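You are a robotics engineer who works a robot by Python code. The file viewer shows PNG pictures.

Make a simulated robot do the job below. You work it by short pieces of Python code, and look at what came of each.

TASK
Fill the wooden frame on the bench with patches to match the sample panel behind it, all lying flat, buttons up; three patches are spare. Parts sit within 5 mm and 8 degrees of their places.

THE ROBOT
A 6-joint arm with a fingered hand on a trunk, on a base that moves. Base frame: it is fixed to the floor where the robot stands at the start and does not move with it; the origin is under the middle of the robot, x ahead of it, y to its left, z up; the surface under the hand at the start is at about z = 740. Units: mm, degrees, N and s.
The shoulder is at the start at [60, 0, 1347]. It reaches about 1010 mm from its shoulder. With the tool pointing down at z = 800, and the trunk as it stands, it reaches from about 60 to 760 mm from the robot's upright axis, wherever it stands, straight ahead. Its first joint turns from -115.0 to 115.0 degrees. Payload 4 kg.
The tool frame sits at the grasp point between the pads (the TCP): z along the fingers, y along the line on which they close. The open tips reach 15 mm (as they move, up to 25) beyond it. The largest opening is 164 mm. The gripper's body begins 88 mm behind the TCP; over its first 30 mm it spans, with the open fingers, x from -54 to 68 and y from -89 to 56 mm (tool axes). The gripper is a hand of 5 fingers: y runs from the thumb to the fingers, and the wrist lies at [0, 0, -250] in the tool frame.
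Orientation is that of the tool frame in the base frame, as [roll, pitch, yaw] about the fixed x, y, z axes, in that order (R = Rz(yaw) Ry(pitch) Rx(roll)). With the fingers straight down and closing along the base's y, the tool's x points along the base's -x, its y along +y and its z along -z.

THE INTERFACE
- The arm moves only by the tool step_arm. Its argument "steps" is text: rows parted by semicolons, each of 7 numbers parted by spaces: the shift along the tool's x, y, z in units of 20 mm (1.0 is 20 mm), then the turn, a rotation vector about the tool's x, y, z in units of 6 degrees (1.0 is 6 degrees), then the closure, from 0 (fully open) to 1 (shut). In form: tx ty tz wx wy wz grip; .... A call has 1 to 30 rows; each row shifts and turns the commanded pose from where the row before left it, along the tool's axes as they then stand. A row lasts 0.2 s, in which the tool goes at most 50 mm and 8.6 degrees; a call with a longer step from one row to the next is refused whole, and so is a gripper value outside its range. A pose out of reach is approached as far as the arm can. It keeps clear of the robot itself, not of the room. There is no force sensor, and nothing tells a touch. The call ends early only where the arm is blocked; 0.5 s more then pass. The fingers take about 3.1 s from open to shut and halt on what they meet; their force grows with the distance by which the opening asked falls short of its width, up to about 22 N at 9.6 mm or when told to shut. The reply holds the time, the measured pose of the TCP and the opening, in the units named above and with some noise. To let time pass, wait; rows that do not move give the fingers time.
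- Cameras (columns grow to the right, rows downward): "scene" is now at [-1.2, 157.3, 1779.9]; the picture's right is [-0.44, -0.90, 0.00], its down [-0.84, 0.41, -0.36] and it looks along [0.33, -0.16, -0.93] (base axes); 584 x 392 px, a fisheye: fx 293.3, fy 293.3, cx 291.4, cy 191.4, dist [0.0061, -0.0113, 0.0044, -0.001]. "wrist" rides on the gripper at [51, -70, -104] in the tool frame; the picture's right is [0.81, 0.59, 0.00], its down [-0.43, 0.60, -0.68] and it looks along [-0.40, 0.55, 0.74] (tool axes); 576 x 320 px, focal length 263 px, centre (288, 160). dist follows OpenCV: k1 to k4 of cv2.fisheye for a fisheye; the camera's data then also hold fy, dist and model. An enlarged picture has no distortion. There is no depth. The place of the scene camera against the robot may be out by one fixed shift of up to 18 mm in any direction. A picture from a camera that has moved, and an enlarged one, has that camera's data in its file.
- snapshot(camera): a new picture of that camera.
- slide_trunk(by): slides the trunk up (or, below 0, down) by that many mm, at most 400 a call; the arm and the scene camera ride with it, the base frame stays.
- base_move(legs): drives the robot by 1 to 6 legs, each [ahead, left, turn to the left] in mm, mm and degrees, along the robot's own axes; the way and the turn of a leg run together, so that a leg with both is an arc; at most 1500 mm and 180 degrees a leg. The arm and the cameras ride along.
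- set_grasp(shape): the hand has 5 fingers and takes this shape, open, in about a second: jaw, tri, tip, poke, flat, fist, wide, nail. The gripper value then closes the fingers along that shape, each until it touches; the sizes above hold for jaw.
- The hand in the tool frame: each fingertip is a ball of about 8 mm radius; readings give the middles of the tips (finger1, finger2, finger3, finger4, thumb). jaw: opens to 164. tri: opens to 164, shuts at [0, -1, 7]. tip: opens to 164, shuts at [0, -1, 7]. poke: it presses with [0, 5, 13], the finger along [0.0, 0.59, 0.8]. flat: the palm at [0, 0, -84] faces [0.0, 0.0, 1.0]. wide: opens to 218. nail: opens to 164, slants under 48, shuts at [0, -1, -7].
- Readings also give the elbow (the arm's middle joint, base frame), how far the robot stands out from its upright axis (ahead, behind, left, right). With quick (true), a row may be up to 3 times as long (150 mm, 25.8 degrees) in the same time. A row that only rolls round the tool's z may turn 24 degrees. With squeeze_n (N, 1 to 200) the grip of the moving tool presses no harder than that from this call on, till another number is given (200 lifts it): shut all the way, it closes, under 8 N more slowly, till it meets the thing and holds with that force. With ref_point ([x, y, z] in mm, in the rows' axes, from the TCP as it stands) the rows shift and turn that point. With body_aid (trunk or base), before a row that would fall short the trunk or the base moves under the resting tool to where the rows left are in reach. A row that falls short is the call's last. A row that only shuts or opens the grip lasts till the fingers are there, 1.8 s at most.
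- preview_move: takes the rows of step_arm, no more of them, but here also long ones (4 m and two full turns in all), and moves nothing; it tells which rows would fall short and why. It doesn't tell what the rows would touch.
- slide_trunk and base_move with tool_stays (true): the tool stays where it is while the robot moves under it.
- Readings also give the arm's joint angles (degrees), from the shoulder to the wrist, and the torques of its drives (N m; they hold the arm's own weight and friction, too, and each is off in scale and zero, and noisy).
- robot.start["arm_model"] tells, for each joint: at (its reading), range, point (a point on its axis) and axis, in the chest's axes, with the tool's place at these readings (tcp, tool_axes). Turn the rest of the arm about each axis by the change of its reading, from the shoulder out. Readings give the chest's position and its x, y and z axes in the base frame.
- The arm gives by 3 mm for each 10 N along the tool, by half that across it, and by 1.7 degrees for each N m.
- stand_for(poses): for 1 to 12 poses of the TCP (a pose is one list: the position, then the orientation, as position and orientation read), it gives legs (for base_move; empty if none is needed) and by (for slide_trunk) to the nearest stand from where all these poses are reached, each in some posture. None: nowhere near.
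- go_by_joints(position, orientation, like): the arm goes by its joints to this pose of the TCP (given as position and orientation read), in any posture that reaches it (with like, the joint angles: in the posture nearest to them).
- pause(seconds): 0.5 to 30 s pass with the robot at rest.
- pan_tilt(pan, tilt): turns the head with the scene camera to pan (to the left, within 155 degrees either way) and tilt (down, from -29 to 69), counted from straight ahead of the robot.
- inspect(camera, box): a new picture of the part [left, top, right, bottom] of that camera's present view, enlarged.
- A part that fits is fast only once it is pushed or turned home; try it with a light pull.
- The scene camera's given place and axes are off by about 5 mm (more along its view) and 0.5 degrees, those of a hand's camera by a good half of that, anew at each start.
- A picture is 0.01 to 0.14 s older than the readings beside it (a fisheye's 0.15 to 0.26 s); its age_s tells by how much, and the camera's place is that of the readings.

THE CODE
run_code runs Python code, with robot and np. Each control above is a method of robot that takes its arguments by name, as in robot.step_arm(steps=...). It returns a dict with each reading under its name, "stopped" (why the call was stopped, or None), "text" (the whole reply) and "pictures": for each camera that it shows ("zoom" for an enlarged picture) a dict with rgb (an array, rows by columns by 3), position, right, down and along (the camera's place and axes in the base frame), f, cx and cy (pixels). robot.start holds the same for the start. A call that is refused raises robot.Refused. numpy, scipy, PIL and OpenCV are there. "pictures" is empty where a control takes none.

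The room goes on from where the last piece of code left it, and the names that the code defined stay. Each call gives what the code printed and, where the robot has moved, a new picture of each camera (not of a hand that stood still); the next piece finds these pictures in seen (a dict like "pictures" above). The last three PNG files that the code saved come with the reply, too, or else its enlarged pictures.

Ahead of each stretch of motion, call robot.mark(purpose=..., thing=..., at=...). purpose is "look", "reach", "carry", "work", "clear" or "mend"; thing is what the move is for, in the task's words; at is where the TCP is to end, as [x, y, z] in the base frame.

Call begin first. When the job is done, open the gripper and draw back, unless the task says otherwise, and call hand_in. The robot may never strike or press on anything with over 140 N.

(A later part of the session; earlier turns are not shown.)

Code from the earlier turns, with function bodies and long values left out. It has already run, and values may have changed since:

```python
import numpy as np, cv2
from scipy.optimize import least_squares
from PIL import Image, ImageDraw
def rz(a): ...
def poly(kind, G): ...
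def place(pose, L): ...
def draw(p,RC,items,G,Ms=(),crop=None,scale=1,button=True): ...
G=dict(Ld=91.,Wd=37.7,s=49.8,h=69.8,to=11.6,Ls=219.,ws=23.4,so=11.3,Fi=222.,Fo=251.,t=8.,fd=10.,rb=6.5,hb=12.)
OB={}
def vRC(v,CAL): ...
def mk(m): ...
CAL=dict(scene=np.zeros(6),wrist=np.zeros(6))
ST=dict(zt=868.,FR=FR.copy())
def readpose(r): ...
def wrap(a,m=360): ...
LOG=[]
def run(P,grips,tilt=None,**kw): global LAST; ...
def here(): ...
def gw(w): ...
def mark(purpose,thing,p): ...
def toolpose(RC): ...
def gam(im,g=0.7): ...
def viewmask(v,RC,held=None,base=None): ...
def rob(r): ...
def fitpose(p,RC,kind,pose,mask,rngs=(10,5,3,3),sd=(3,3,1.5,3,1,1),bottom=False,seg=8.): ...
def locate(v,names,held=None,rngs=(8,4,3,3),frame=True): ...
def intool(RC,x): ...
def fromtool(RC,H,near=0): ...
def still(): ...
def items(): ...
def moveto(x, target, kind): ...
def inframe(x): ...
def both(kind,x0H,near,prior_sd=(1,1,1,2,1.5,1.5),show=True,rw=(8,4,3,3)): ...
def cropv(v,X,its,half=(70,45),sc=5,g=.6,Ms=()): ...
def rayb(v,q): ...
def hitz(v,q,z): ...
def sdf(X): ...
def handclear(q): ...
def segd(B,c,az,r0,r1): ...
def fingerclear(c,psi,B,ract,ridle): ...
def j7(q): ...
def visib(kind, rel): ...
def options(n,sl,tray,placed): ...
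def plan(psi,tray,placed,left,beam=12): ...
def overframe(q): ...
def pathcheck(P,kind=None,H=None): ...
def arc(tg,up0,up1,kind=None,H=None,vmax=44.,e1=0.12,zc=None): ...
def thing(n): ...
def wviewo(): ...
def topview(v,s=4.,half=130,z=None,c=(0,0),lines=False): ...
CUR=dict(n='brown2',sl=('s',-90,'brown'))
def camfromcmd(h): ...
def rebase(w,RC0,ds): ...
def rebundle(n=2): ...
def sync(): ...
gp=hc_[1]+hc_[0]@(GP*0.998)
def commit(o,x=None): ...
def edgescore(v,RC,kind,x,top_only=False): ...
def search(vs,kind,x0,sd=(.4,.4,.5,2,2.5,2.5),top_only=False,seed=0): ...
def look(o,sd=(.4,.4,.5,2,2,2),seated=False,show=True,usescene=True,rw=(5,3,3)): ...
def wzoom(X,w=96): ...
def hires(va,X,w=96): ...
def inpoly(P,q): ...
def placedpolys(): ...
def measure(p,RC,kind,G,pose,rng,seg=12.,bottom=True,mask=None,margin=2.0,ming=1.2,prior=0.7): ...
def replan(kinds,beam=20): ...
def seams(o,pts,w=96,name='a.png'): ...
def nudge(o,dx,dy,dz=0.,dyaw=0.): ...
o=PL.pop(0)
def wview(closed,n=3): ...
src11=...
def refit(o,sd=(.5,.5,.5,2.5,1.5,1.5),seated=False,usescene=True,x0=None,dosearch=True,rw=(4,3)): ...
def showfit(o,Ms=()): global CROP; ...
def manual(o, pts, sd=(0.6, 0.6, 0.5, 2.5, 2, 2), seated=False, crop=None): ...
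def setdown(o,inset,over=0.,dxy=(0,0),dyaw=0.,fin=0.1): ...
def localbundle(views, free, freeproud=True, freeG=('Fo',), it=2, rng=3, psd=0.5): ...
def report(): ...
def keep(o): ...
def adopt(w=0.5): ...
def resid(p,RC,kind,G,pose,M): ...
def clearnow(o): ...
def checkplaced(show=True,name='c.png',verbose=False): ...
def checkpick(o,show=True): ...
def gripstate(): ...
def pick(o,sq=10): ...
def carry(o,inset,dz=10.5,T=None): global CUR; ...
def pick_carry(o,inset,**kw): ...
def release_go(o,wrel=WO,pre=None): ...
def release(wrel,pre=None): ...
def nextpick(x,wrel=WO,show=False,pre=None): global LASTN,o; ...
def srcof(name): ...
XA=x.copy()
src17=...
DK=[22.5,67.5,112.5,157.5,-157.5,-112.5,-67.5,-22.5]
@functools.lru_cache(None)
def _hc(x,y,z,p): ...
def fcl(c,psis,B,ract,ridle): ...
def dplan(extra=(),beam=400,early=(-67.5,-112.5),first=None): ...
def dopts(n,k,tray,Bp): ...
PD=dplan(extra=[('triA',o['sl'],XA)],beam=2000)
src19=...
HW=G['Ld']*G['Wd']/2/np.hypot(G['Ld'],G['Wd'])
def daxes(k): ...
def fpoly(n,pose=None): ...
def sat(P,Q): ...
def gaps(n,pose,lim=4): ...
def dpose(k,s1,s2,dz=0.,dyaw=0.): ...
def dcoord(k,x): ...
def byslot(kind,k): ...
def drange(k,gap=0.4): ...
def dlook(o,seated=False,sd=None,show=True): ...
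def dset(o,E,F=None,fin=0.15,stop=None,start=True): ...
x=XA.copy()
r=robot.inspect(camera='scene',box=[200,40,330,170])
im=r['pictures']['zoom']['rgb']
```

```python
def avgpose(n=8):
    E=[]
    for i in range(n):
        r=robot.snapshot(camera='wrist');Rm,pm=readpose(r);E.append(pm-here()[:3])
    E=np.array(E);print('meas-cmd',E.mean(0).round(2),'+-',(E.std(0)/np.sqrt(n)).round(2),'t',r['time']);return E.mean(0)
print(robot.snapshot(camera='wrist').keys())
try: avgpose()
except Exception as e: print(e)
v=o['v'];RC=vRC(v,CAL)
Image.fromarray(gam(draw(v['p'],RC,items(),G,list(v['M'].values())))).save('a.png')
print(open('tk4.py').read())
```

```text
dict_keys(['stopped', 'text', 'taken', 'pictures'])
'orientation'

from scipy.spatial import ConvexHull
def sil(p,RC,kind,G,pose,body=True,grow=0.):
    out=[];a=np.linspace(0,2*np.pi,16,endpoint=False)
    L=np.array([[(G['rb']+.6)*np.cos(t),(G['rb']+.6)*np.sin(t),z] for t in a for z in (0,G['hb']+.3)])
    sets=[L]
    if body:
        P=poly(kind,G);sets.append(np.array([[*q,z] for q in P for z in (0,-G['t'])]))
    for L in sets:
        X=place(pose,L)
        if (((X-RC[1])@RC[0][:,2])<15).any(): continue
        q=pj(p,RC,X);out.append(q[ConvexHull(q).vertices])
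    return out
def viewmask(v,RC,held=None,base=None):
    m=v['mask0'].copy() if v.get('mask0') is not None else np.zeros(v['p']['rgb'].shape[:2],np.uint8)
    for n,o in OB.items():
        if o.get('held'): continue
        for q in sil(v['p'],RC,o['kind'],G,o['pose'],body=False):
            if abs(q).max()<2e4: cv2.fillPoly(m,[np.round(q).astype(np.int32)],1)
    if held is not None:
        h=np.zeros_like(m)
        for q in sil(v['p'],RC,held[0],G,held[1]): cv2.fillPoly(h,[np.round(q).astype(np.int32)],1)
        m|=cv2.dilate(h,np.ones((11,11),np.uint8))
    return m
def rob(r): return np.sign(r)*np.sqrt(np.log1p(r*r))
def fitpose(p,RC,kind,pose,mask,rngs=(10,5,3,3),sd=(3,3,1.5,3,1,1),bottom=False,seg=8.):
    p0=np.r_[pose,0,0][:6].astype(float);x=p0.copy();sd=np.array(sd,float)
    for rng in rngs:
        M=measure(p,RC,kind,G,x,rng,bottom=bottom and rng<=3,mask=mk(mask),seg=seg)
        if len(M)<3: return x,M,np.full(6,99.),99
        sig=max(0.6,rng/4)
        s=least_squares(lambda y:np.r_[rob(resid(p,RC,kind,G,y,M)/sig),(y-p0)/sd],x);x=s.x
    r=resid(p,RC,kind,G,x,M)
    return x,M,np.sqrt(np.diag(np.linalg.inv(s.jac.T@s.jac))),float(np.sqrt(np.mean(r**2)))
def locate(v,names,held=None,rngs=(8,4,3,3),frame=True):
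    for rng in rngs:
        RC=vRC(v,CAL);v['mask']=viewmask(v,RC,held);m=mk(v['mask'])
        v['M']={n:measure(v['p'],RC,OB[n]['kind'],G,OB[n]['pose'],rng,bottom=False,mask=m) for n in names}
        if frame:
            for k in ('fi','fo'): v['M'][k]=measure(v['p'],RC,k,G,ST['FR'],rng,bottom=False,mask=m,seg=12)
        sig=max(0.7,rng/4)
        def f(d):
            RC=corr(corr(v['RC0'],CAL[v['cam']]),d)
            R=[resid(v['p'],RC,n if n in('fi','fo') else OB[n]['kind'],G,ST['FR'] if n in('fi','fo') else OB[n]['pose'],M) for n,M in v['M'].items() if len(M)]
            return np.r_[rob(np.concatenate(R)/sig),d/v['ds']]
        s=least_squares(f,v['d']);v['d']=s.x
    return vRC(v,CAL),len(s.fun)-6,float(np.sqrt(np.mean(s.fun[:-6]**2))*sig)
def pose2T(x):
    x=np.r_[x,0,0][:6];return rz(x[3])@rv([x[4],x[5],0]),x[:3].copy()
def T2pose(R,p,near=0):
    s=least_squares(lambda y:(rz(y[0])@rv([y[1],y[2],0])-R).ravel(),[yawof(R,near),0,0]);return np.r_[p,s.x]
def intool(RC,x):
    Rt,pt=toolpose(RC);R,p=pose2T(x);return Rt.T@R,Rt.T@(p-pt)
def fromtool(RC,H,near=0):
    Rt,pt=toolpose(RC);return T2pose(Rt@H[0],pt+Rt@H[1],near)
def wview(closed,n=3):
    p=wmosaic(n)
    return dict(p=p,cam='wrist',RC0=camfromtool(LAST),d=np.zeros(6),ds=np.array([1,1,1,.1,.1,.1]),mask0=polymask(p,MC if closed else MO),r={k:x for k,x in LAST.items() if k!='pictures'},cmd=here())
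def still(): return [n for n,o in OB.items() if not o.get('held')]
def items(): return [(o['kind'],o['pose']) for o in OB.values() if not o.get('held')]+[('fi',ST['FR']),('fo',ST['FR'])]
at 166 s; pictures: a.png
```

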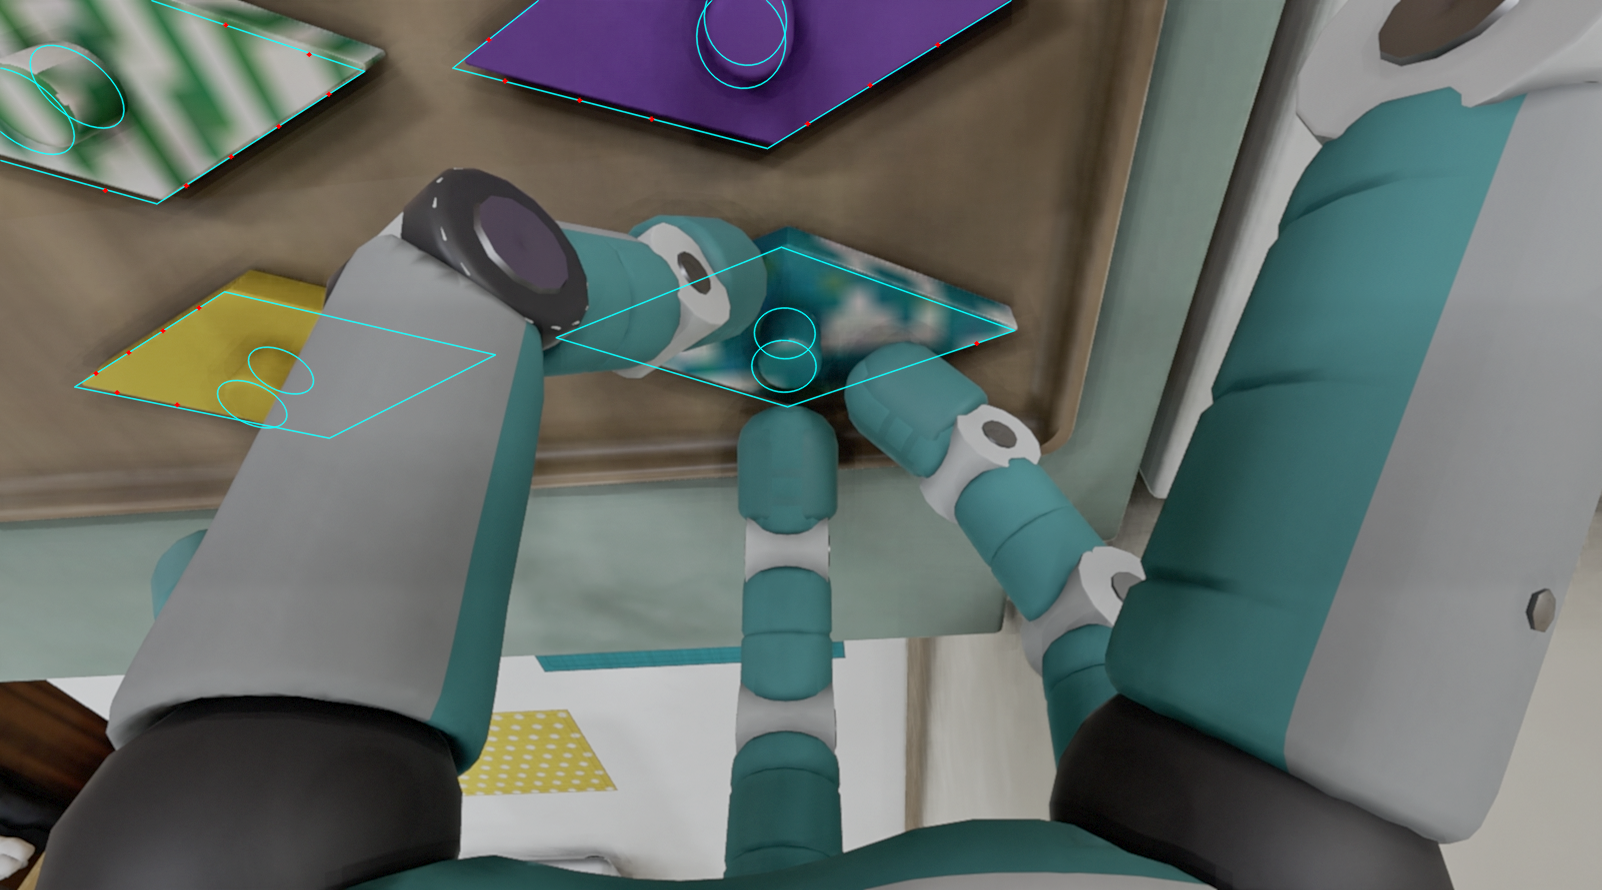

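```python
print(src11 if 'src11' in globals() else ''); print('-----'); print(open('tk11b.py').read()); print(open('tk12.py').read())
v=o['v'];v['d']=np.zeros(6);RC,k,rms=locate(v,['teal2','yellow2','greend'],rngs=(6,4,3,3),frame=False);Rt,pt=toolpose(RC);print(v['d'].round(2),k,rms,(pt-here()[:3]).round(2))
x,M,sd,r2=fitpose(v['p'],RC,'d',OB['teal2']['pose'],v['mask0'],rngs=(5,3),sd=(1,1,.05,1,.05,.05),seg=4.5,bottom=True);print((x[:4]-OB['teal2']['pose']).round(2),intool(RC,x)[1].round(2),r2)
x2,M,sd,r2=fitpose(v['p'],RC,'d',x[:4],v['mask0'],rngs=(3,3),sd=(2,2,2,1,.05,.05),seg=4.5,bottom=True);print((x2[:4]-OB['teal2']['pose']).round(2),intool(RC,x2)[1].round(2),sd.round(2),r2)
```

```text
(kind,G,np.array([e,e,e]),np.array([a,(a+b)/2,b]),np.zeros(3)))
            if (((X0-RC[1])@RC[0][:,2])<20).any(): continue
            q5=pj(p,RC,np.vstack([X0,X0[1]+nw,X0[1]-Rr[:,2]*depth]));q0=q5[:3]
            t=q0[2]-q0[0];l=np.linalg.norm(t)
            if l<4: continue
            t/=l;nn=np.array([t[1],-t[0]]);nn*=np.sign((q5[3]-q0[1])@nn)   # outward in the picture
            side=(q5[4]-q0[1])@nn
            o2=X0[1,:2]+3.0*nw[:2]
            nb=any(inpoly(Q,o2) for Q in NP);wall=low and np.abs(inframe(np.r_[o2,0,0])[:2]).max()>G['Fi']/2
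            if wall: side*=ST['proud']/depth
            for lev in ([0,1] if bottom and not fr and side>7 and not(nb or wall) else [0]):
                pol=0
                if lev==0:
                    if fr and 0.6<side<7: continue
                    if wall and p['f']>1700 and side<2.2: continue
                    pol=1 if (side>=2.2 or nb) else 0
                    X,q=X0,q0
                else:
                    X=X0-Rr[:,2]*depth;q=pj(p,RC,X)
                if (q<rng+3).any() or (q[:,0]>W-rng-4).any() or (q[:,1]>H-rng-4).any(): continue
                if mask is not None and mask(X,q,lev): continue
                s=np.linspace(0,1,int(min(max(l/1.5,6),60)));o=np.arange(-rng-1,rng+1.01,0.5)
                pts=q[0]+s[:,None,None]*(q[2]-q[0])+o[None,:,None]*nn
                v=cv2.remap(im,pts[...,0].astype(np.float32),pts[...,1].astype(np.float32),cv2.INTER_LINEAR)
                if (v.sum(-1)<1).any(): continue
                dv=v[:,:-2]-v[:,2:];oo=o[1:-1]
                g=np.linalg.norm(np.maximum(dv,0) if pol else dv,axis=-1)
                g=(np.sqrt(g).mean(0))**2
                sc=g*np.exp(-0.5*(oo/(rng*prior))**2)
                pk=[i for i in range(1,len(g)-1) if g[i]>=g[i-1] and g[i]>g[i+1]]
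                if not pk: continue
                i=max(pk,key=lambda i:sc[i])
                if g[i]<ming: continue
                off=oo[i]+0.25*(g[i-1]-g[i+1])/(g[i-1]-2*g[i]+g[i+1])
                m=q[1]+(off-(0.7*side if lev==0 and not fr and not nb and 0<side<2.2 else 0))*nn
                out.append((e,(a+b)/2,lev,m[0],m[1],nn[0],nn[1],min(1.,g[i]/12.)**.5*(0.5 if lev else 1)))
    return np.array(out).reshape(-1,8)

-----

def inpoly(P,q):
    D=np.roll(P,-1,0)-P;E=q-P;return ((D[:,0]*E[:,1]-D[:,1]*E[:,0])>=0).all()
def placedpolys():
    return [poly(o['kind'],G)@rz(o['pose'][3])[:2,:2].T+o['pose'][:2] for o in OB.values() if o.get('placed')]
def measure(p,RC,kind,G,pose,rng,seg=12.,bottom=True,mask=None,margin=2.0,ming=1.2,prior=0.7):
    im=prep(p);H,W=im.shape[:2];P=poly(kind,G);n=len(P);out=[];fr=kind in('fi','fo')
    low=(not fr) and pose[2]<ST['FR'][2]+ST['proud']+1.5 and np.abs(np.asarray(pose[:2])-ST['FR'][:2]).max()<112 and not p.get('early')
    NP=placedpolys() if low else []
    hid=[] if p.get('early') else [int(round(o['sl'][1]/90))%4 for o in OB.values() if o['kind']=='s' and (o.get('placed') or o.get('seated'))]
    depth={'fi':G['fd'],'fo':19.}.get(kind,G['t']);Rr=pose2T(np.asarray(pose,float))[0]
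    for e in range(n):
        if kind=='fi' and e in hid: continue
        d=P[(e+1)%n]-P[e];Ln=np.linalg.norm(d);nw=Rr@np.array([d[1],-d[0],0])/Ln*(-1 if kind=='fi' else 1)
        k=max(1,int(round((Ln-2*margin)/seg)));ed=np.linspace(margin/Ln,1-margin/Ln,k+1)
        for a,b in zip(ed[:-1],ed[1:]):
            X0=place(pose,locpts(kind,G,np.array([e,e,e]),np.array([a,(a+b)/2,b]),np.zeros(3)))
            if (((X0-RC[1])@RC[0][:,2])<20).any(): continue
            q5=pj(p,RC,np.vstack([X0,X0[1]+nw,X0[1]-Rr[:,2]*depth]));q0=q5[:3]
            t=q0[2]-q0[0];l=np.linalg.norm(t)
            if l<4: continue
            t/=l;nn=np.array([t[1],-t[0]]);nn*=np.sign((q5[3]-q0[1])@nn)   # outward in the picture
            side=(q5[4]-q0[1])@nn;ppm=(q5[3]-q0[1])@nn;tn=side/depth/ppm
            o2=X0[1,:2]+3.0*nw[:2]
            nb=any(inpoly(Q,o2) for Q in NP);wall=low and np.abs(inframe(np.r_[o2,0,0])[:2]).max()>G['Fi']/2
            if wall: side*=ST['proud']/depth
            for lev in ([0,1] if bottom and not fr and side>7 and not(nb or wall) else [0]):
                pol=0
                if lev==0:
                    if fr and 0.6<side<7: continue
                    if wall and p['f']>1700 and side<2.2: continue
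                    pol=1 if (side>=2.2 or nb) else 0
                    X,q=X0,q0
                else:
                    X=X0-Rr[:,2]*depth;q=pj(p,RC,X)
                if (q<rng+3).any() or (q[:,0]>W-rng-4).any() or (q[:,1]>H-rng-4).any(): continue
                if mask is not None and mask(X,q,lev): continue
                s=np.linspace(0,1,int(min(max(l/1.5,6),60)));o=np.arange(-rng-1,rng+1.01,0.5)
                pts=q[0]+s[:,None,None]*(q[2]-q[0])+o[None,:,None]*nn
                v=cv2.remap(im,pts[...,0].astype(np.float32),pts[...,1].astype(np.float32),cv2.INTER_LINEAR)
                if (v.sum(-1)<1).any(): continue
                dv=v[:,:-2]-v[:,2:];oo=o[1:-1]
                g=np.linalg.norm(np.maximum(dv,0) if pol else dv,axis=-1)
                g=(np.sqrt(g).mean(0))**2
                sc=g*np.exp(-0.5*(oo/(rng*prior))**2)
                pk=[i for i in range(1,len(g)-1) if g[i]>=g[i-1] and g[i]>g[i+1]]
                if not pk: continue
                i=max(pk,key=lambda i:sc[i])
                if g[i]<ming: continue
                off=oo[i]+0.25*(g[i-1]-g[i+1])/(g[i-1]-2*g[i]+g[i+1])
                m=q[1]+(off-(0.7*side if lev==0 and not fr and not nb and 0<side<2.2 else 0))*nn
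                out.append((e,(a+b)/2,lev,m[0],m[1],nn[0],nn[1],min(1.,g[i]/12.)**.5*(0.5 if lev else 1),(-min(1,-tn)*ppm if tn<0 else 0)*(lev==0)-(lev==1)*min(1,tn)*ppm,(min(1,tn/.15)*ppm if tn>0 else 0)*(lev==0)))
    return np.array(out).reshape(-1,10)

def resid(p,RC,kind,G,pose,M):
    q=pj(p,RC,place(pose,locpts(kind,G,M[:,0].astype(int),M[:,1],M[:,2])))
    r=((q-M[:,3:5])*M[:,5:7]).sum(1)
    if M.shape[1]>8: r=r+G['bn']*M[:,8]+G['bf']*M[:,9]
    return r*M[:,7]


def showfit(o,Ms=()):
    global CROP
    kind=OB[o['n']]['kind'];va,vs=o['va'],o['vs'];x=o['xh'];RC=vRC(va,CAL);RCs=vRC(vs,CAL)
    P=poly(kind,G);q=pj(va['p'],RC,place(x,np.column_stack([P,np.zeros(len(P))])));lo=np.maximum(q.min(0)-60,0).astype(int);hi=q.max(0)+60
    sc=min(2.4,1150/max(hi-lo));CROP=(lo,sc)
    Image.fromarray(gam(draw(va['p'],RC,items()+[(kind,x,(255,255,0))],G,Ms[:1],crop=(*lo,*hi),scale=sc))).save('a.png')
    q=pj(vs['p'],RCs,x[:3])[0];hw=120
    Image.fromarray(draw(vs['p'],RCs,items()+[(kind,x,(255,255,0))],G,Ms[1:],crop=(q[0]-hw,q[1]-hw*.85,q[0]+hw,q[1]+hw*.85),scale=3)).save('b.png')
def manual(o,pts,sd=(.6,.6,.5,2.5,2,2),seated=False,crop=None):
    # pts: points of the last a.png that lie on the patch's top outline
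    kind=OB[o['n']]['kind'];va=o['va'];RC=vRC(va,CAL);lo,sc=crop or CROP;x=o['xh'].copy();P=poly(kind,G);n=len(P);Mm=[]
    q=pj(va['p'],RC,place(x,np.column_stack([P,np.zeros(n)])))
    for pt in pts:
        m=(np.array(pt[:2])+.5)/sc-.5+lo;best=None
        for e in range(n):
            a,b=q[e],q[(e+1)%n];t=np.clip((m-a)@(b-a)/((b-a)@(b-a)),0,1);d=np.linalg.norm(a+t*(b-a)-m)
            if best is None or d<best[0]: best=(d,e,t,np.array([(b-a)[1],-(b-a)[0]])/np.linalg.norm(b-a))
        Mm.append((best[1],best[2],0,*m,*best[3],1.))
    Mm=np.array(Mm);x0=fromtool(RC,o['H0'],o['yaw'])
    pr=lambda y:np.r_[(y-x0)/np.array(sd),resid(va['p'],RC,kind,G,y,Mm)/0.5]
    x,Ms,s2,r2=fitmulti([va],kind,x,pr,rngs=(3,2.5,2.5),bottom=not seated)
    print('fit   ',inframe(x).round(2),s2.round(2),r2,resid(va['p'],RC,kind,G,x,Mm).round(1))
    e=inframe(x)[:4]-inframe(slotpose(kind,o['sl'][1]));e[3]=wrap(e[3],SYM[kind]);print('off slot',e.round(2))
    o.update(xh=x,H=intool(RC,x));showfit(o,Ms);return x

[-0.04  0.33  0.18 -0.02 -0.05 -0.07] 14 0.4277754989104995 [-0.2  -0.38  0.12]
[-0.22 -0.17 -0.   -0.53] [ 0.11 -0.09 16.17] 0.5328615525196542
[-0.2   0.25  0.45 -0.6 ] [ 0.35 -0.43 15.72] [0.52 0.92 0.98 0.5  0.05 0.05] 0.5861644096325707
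at 166 s; pictures: none, as the robot has not moved
```

```python
s20=open('tk11b.py').read().replace("pol=1 if (side>=2.2 or nb) else 0","pol=1 if (side>=2.2 or nb or (kind=='d' and pose[2]<877 and side<0)) else 0")
open('tk20.py','w').write(s20);exec(s20)
checkpick(o,show=False);print('grasp offset',(o['H'][1]-gp).round(2))
if np.abs(o['H'][1]-gp).max()<1.0:
    E=(17.9,17.0);pick_carry(o,0,T=dpose(22.5,*E));x=dlook(o);clearnow(o)
```

```text
located [-0.52  1.89 -0.52 -0.02 -0.15  0.16] 25 0.38 true-cmd [-0.93 -0.98  1.69] | patch moved [ 0.2  -0.28  0.01  0.31] 28 | in tool [ 1.33  0.08 17.74]
grasp offset [ 1.33 -0.02  1.44]
at 166 s; pictures: 799_zoom.png, 800_zoom.png, 801_zoom.png
```

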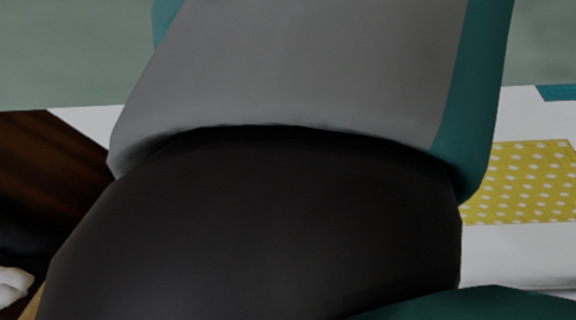

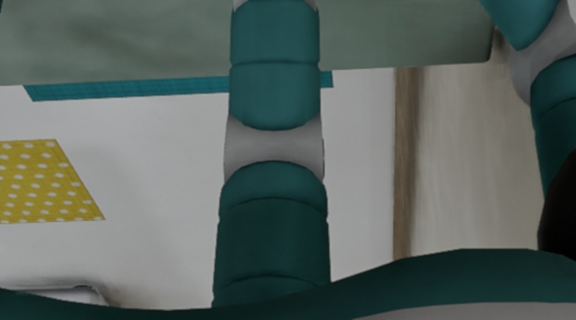

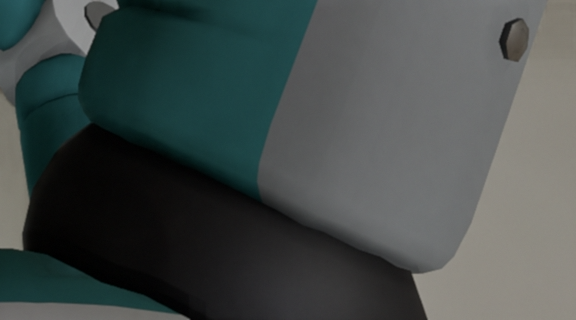

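```python
v=o['v'];RC=vRC(v,CAL)
Image.fromarray(gam(draw(v['p'],RC,items()+[('d',o['x'],(255,255,0))],G,list(v['M'].values()),crop=(0,0,1100,480),scale=1.6))).save('a.png')
print([(np.round(l['cmd'],1),np.round(readpose(l['r'])[1]-l['cmd'][:3],1)) for l in LOG[-1:]])
```

```text
[(array([947.6,  65.1, 889.5,  31.4]), array([-1.7, -1.3,  0.6]))]
at 166 s; pictures: a.png
```

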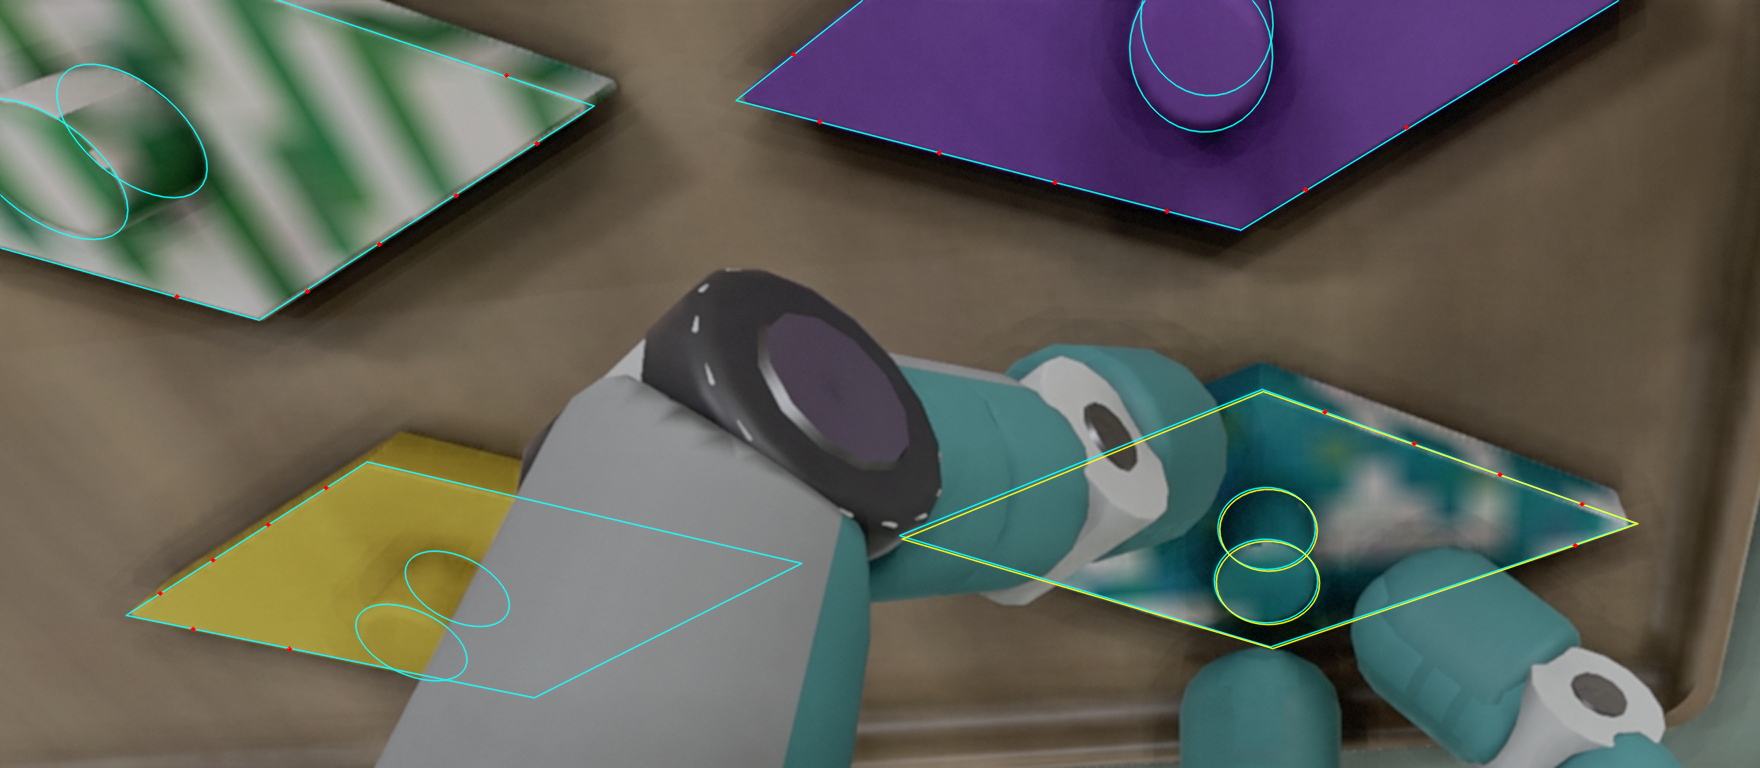

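```python
o['H'][1][2]-=0.35
E=(17.9,17.0);pick_carry(o,0,T=dpose(22.5,*E));x=dlook(o);clearnow(o)
```

```text
t 167.1 rows 2 cmd [948.74  65.77 888.44  31.35] meas-cmd [-0.71 -1.05  1.36] [ 0.17  0.1  -0.25] w 6.4  
tips r [10.  11.7 11.6] z [7.2 7.2 6.6]
path ok (21.9, 33.5, 67) bow 25
t 171.6 rows 19 cmd [733.25 603.71 910.87  57.69] meas-cmd [-0.72  0.35  0.83] [-0.   -0.   -0.29] w 5.1  
tips r [10.4 10.3 11.6] z [5.6 7.2 6.6]
wrist [-0.08  0.62  0.88 -0.1  -0.24  0.15] 99 0.51
prior  [41.82 16.52 12.42 22.45 -0.08  0.08] 
search [40.73 16.62 12.47 19.98  2.89 -0.64] 4.2 
fit    [41.1  16.72 12.42 20.56 -0.8  -0.59] [0.27 0.16 0.29 0.62 0.8  1.  ] [0.27] [25] scene loc 189 0.49
off slot [-2.63 -1.4  10.42 -1.94]
s1,s2,dz,yaw [16.72 17.24 10.42 -1.94] {'triB': 0.17, 'pink2': 2.72, 'green2': 2.82}
clear: active 18.2 idle 22.9 panel 63.2 psi 59.6
at 172 s; pictures: scene, wrist, a.png, b.png
```

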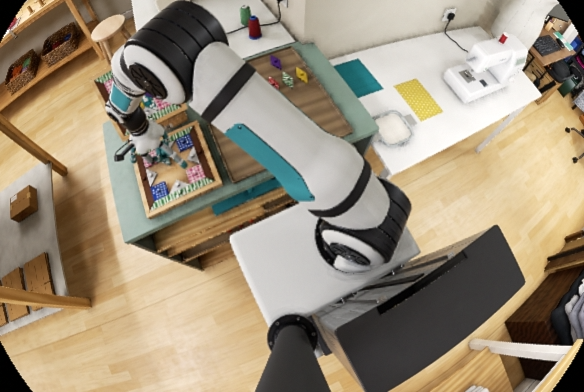

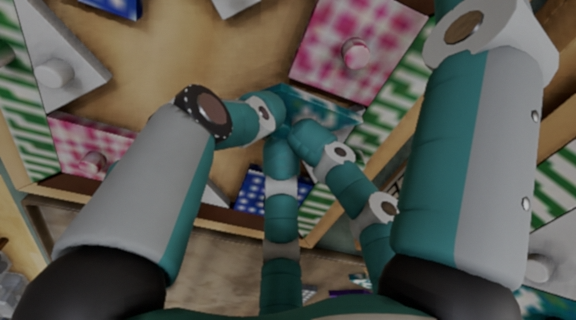

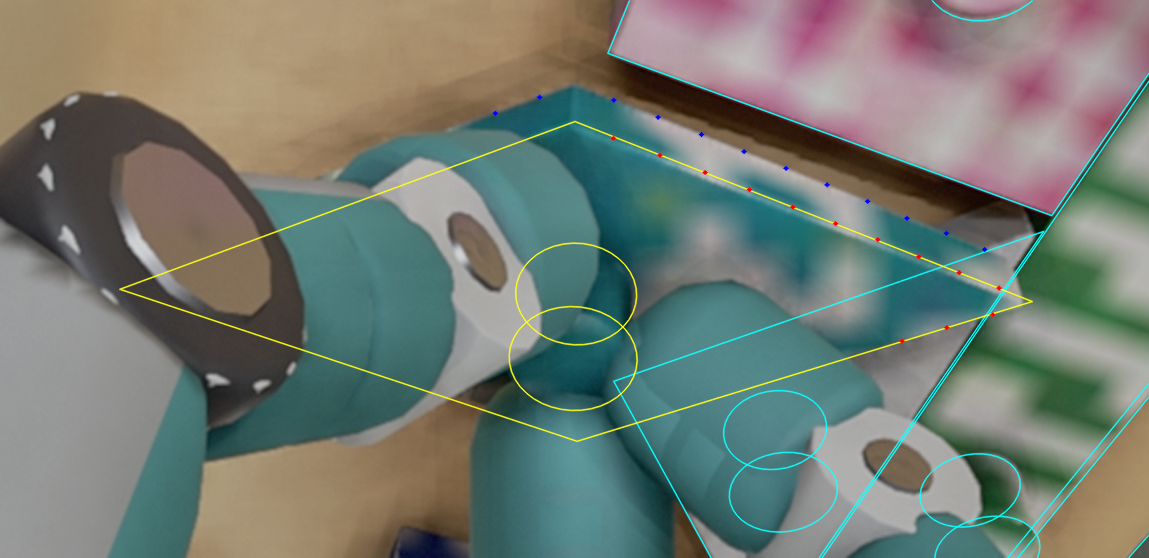

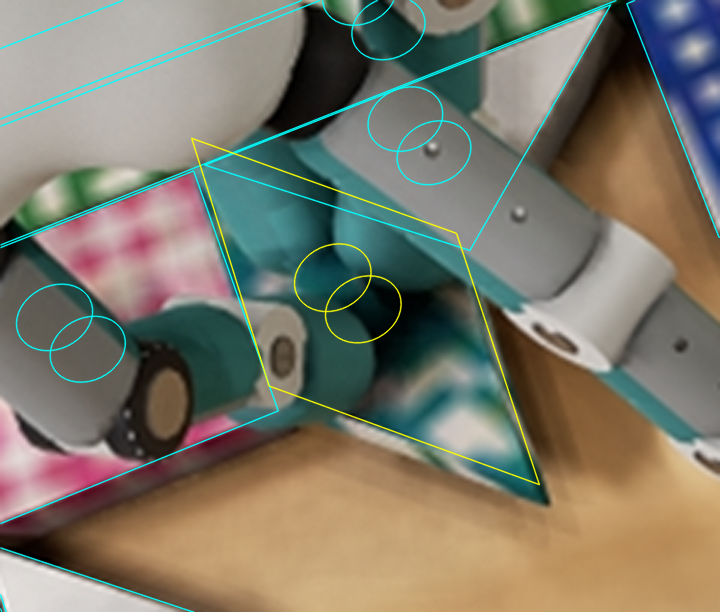

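```python
def both(o,seated=False,sd=(.8,.8,.3,3,1.2,1.5),lag=1.0):
    # wrist and scene together; the scene picture is older, so it may show the patch a little higher
    va,vs=o['va'],o['vs'];x=o['xh'].copy();RC=vRC(va,CAL);RCs=vRC(vs,CAL);x0=fromtool(RC,o['H0'],o['yaw']);y=np.r_[x,0];e=np.eye(6)[2]
    for it in range(3):
        Ma=measure(va['p'],RC,'d',G,y[:6],3,seg=5,bottom=not seated,mask=mk(viewmask(va,RC)));Ms=measure(vs['p'],RCs,'d',G,y[:6]+e*y[6],2.5,seg=6,bottom=not seated,mask=mk(viewmask(vs,RCs)))
        f=lambda y:np.r_[rob(resid(va['p'],RC,'d',G,y[:6],Ma)/.7) if len(Ma) else [],rob(resid(vs['p'],RCs,'d',G,y[:6]+e*y[6],Ms)/.7) if len(Ms) else [],(y[:6]-x0)/np.array(sd),y[6]/lag]
        s=least_squares(f,y);y=s.x
    print('both',dcoord(o['sl'][1],y).round(2),y[4:].round(2),np.sqrt(np.diag(np.linalg.inv(s.jac.T@s.jac))).round(2),len(Ma),len(Ms),gaps(o['n'],y))
    return y[:6],[Ma,Ms]
y,Ms=both(o);xh=o['xh'];o['xh']=y;showfit(o,Ms);o['xh']=xh
```

```text
both [16.49 17.6  10.18 -1.44] [-0.98 -0.95  0.38] [0.31 0.13 0.26 0.4  0.73 0.77 0.76] 22 7 {'triB': 0.17, 'green2': 2.68, 'pink2': 2.98}
at 172 s; pictures: a.png, b.png
```

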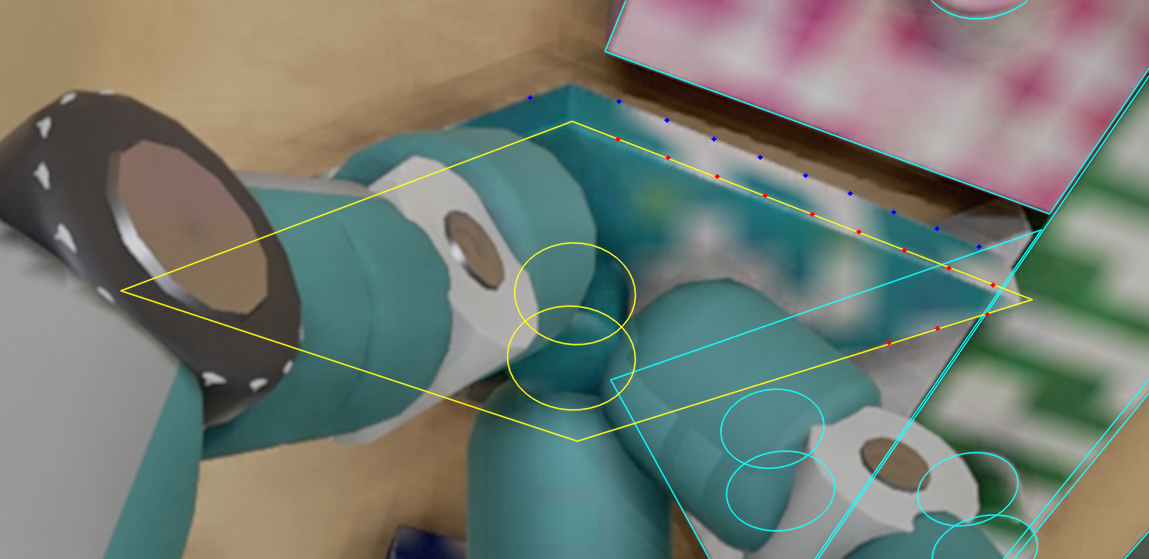

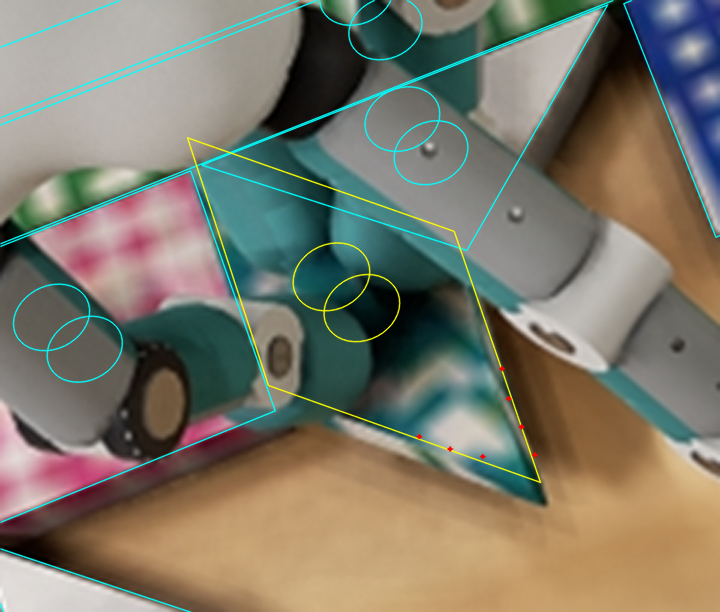

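```python
o['xh']=(o['xh']+y)/2
dset(o,(17.8,16.9),(19.25,18.4))
x=dlook(o,seated=True);y,Ms=both(o,seated=True,sd=(.5,.5,.3,1.5,1,1.5),lag=.2);print(gripstate())
```

```text
t 173.2 rows 7 cmd [737.27 606.38 900.72  59.38] meas-cmd [-0.78 -0.32 -0.12] [-0.14 -0.04 -0.08] w 4.5  
wrist [-0.64  1.05  0.43 -0.08 -0.07 -0.12] 77 0.48
prior  [44.95 19.25  2.87 22.56 -0.79 -0.52] 
search [45.47 20.07  2.84 23.9  -1.05 -2.23] 4.5 
fit    [44.84 19.14  2.87 22.51 -0.74 -0.2 ] [0.36 0.18 0.23 0.61 0.92 1.15] [0.14] [9] scene loc 185 0.49
off slot [1.11 1.02 0.87 0.01]
s1,s2,dz,yaw [19.14 18.17  0.87  0.01] {'green2': -0.36, 'pink2': 0.43, 'triB': 0.55}
both [19.22 17.91  0.92 -0.53] [-0.33  0.53 -0.  ] [0.32 0.17 0.25 0.33 0.88 0.78 0.2 ] 10 8 {'green2': -0.23, 'pink2': 0.32, 'triB': 0.55}
(array([10.40432602, 10.25524256, 11.60387866]), array([7. , 7.2, 6.6]))
at 173 s; pictures: scene, wrist, a.png, b.png
```

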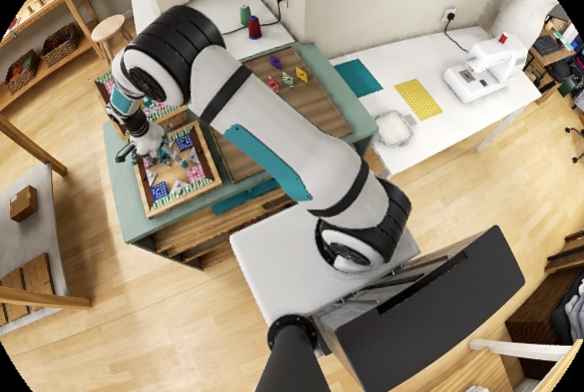

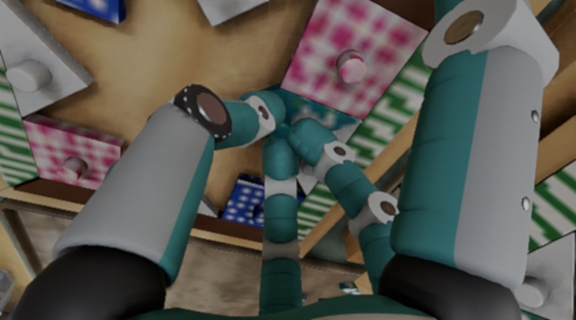

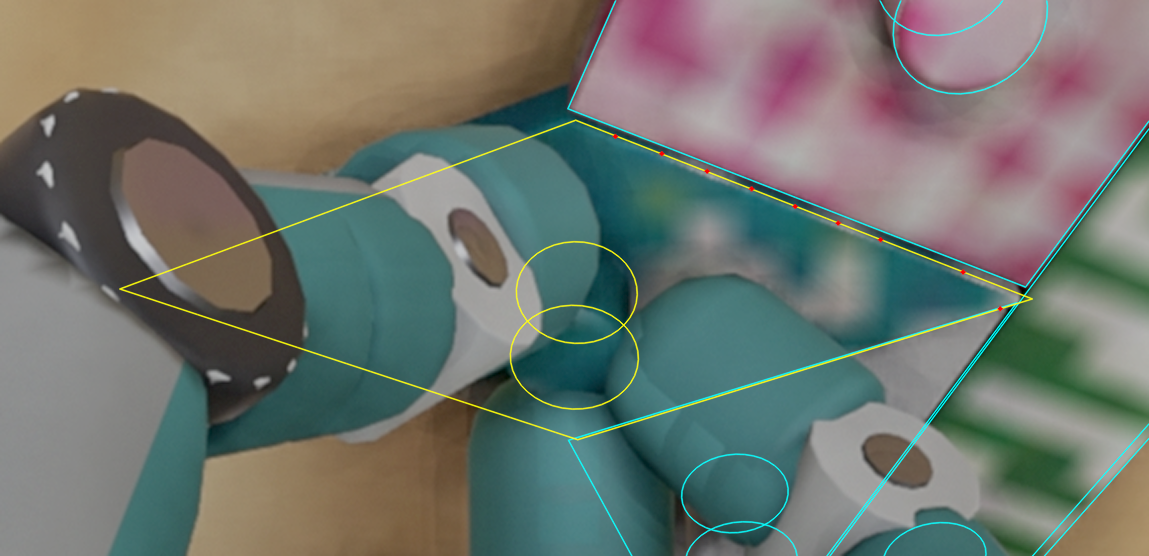

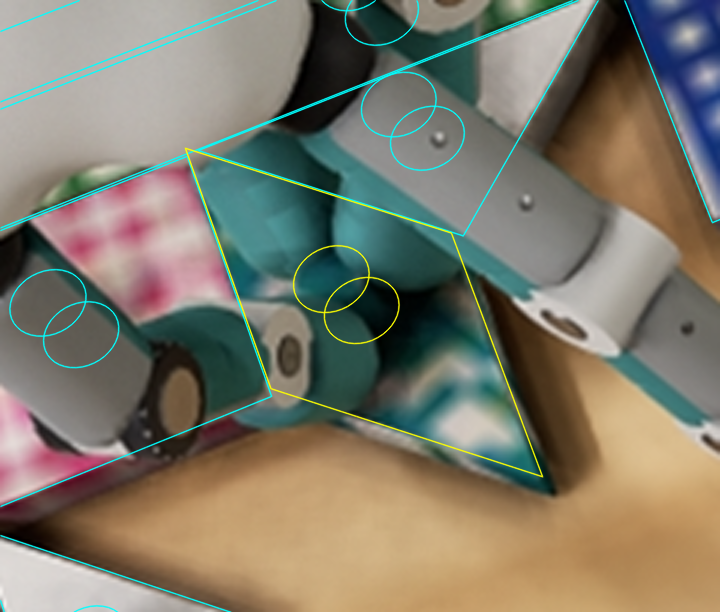

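```python
src21='''
def release(wrel,pre=None):
    h=here();rows=[];g=[];up=float(np.clip(0.7-(inframe(CUR['xh'])[2]-ST['proud']),0,0.45))
    if pre is not None: h=h+np.r_[rz(ST['FR'][3])@[pre[0],pre[1],0],0];rows+=[h,h];g+=[1.,1.]
    h=h+[0,0,up,0];mark('clear',thing(CUR['n']),h+[0,0,14,0]);n=2 if up>0 else 1;run(rows+[h]*n,g+[gw(wrel)]*n);print('released',gripstate()[0].round(1),gripstate()[1])
def dreport():
    for n,b in OB.items():
        if b.get('placed') and b['kind']=='d': print(n,b['sl'][1],dcoord(b['sl'][1],b['pose']).round(2),'scene',dcoord(b['sl'][1],b['xs']).round(2) if 'xs' in b else None,gaps(n,b['pose'],2.5))
'''
open('tk21.py','w').write(src21);exec(src21)
nextpick((x+y)/2,wrel=20,show=True);dreport()
```

```text
NEXT yellow2 ('d', -22.5, 'yellow')
t 174.7 rows 1 cmd [737.27 606.38 900.72  59.38] meas-cmd [-0.24  0.52  0.18] [-0.14 -0.04 -0.08] w 20.4  
released [17.8 18.4 18.2] [7.1 5.4 6.8]
path ok (56.2, 99.0, 66) bow 0
t 179.1 rows 17 cmd [843.58  64.71 889.52 100.47] meas-cmd [-0.05 -0.26  0.38] [-0.08 -0.12  0.33] w 23.6  
located [-0.43  0.38 -0.07  0.01  0.02 -0.12] 19 0.35 true-cmd [ 0.02 -0.47  0.3 ] | patch moved [-0.2  -0.09  0.   -0.04] 27 | in tool [ 0.43 -0.04 16.35]
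grasp offset [ 0.43 -0.14  0.05]
   teal2 22.5 off slot [-0.15  0.88 -0.21] vs kept [-1.12 -0.19  0.05] 32 0.72
   brown1 90 off slot [-0.17  0.68  0.23] vs kept [0.28 0.63 0.23] 38 0.45
   green2 0 off slot [ 0.79  0.53 -0.31] vs kept [ 0.89  0.19 -0.31] 38 0.84
teal2 22.5 [19.09 17.71 -0.   -0.24] scene None {'green2': 0.27, 'pink2': 0.48, 'triB': 0.95}
at 179 s; pictures: scene, wrist, a.png, c.png
```

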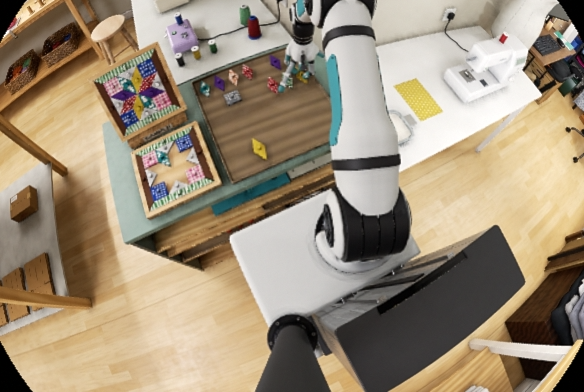

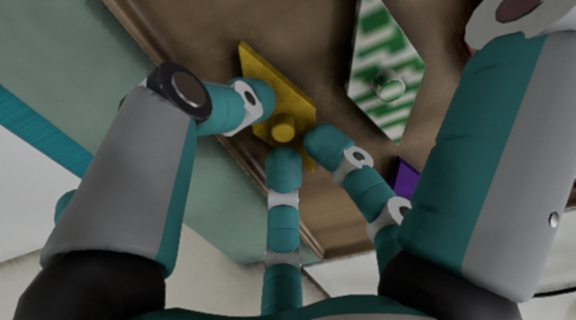

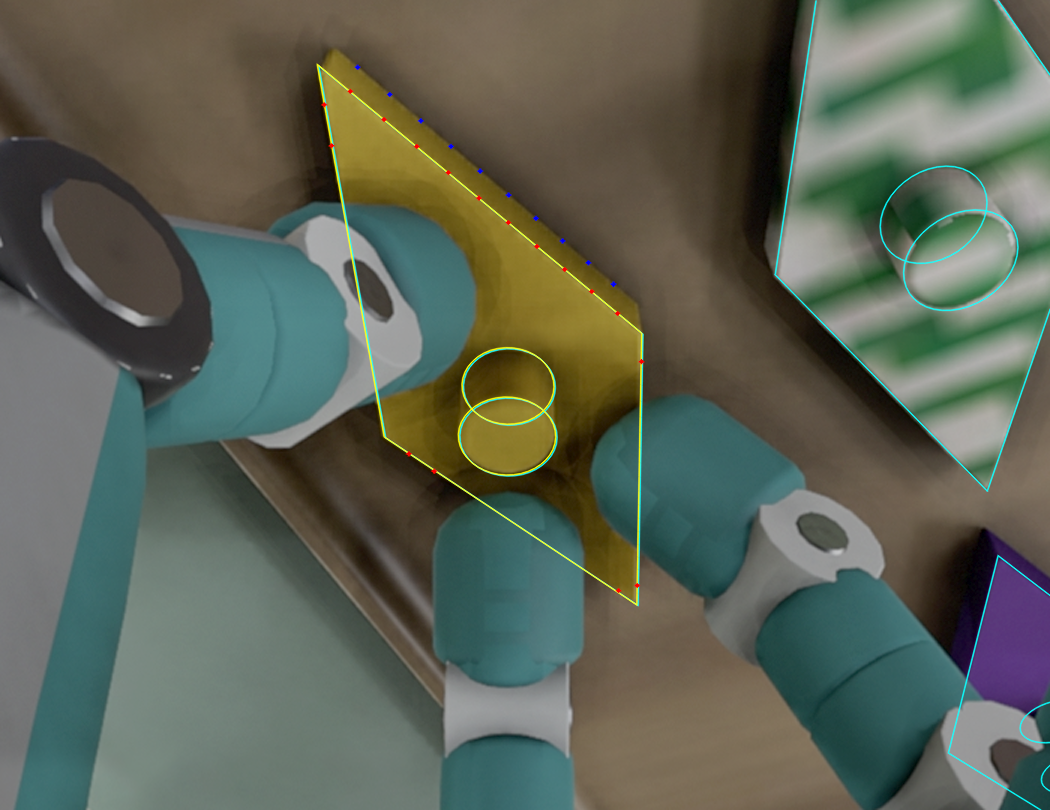

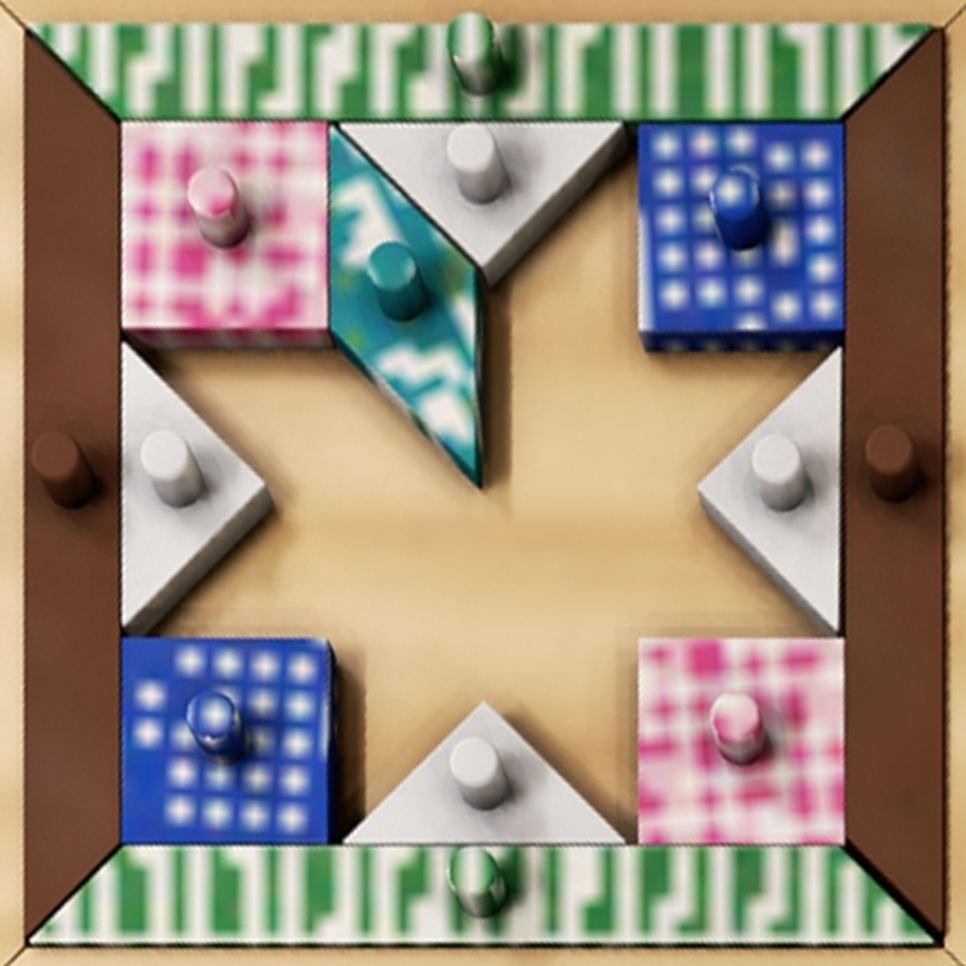

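```python
R_=drange(-22.5)
E=(17.4,17.5);pick_carry(o,0,T=dpose(-22.5,*E));x=dlook(o);clearnow(o);y,Ms=both(o)
```

```text
range s1 [15.94 18.95] s2 [  nan 18.89]
t 180.6 rows 1 cmd [843.58  64.71 889.52 100.47] meas-cmd [-0.    0.18  0.18] [-0.08 -0.12  0.33] w 6.4  
tips r [11.5 12.8 11.1] z [7.3 7.3 6.2]
path ok (22.1, 70.3, 136) bow 25
t 186.6 rows 25 cmd [733.84 568.34 910.92 258.04] meas-cmd [-1.23  1.21  0.58] [ 0.1  -0.02 -0.04] w 6.6  
tips r [11.5 12.6 11.5] z [7.3 5.5 7.8]
wrist [ 0.62  1.51 -0.77  0.01 -0.09 -0.01] 83 0.62
prior  [ 41.49 -17.24  14.08 157.35  -0.01   0.01] 
search [ 41.27 -16.47  14.27 158.66   1.45  -0.42] 3.1 
fit    [ 41.49 -16.45  14.19 157.78   1.68   1.92] [0.23 0.16 0.3  0.61 0.91 1.31] [0.6] [23] scene loc 190 0.48
off slot [-2.24  1.67 12.19  0.28]
s1,s2,dz,yaw [16.45 17.71 12.19  0.28] {'teal2': 0.88, 'triB': 1.36, 'green2': 2.91, 'blue2': 3.01}
clear: active 25.0 idle 29.1 panel 39.6 psi 257.8
both [16.4  17.67 12.36  0.76] [1.55 0.31 1.02] [0.16 0.12 0.25 0.35 0.83 0.69 0.36] 20 18 {'teal2': 0.78, 'triB': 1.04, 'green2': 2.86, 'blue2': 3.0}
at 187 s; pictures: scene, wrist, a.png, b.png
```

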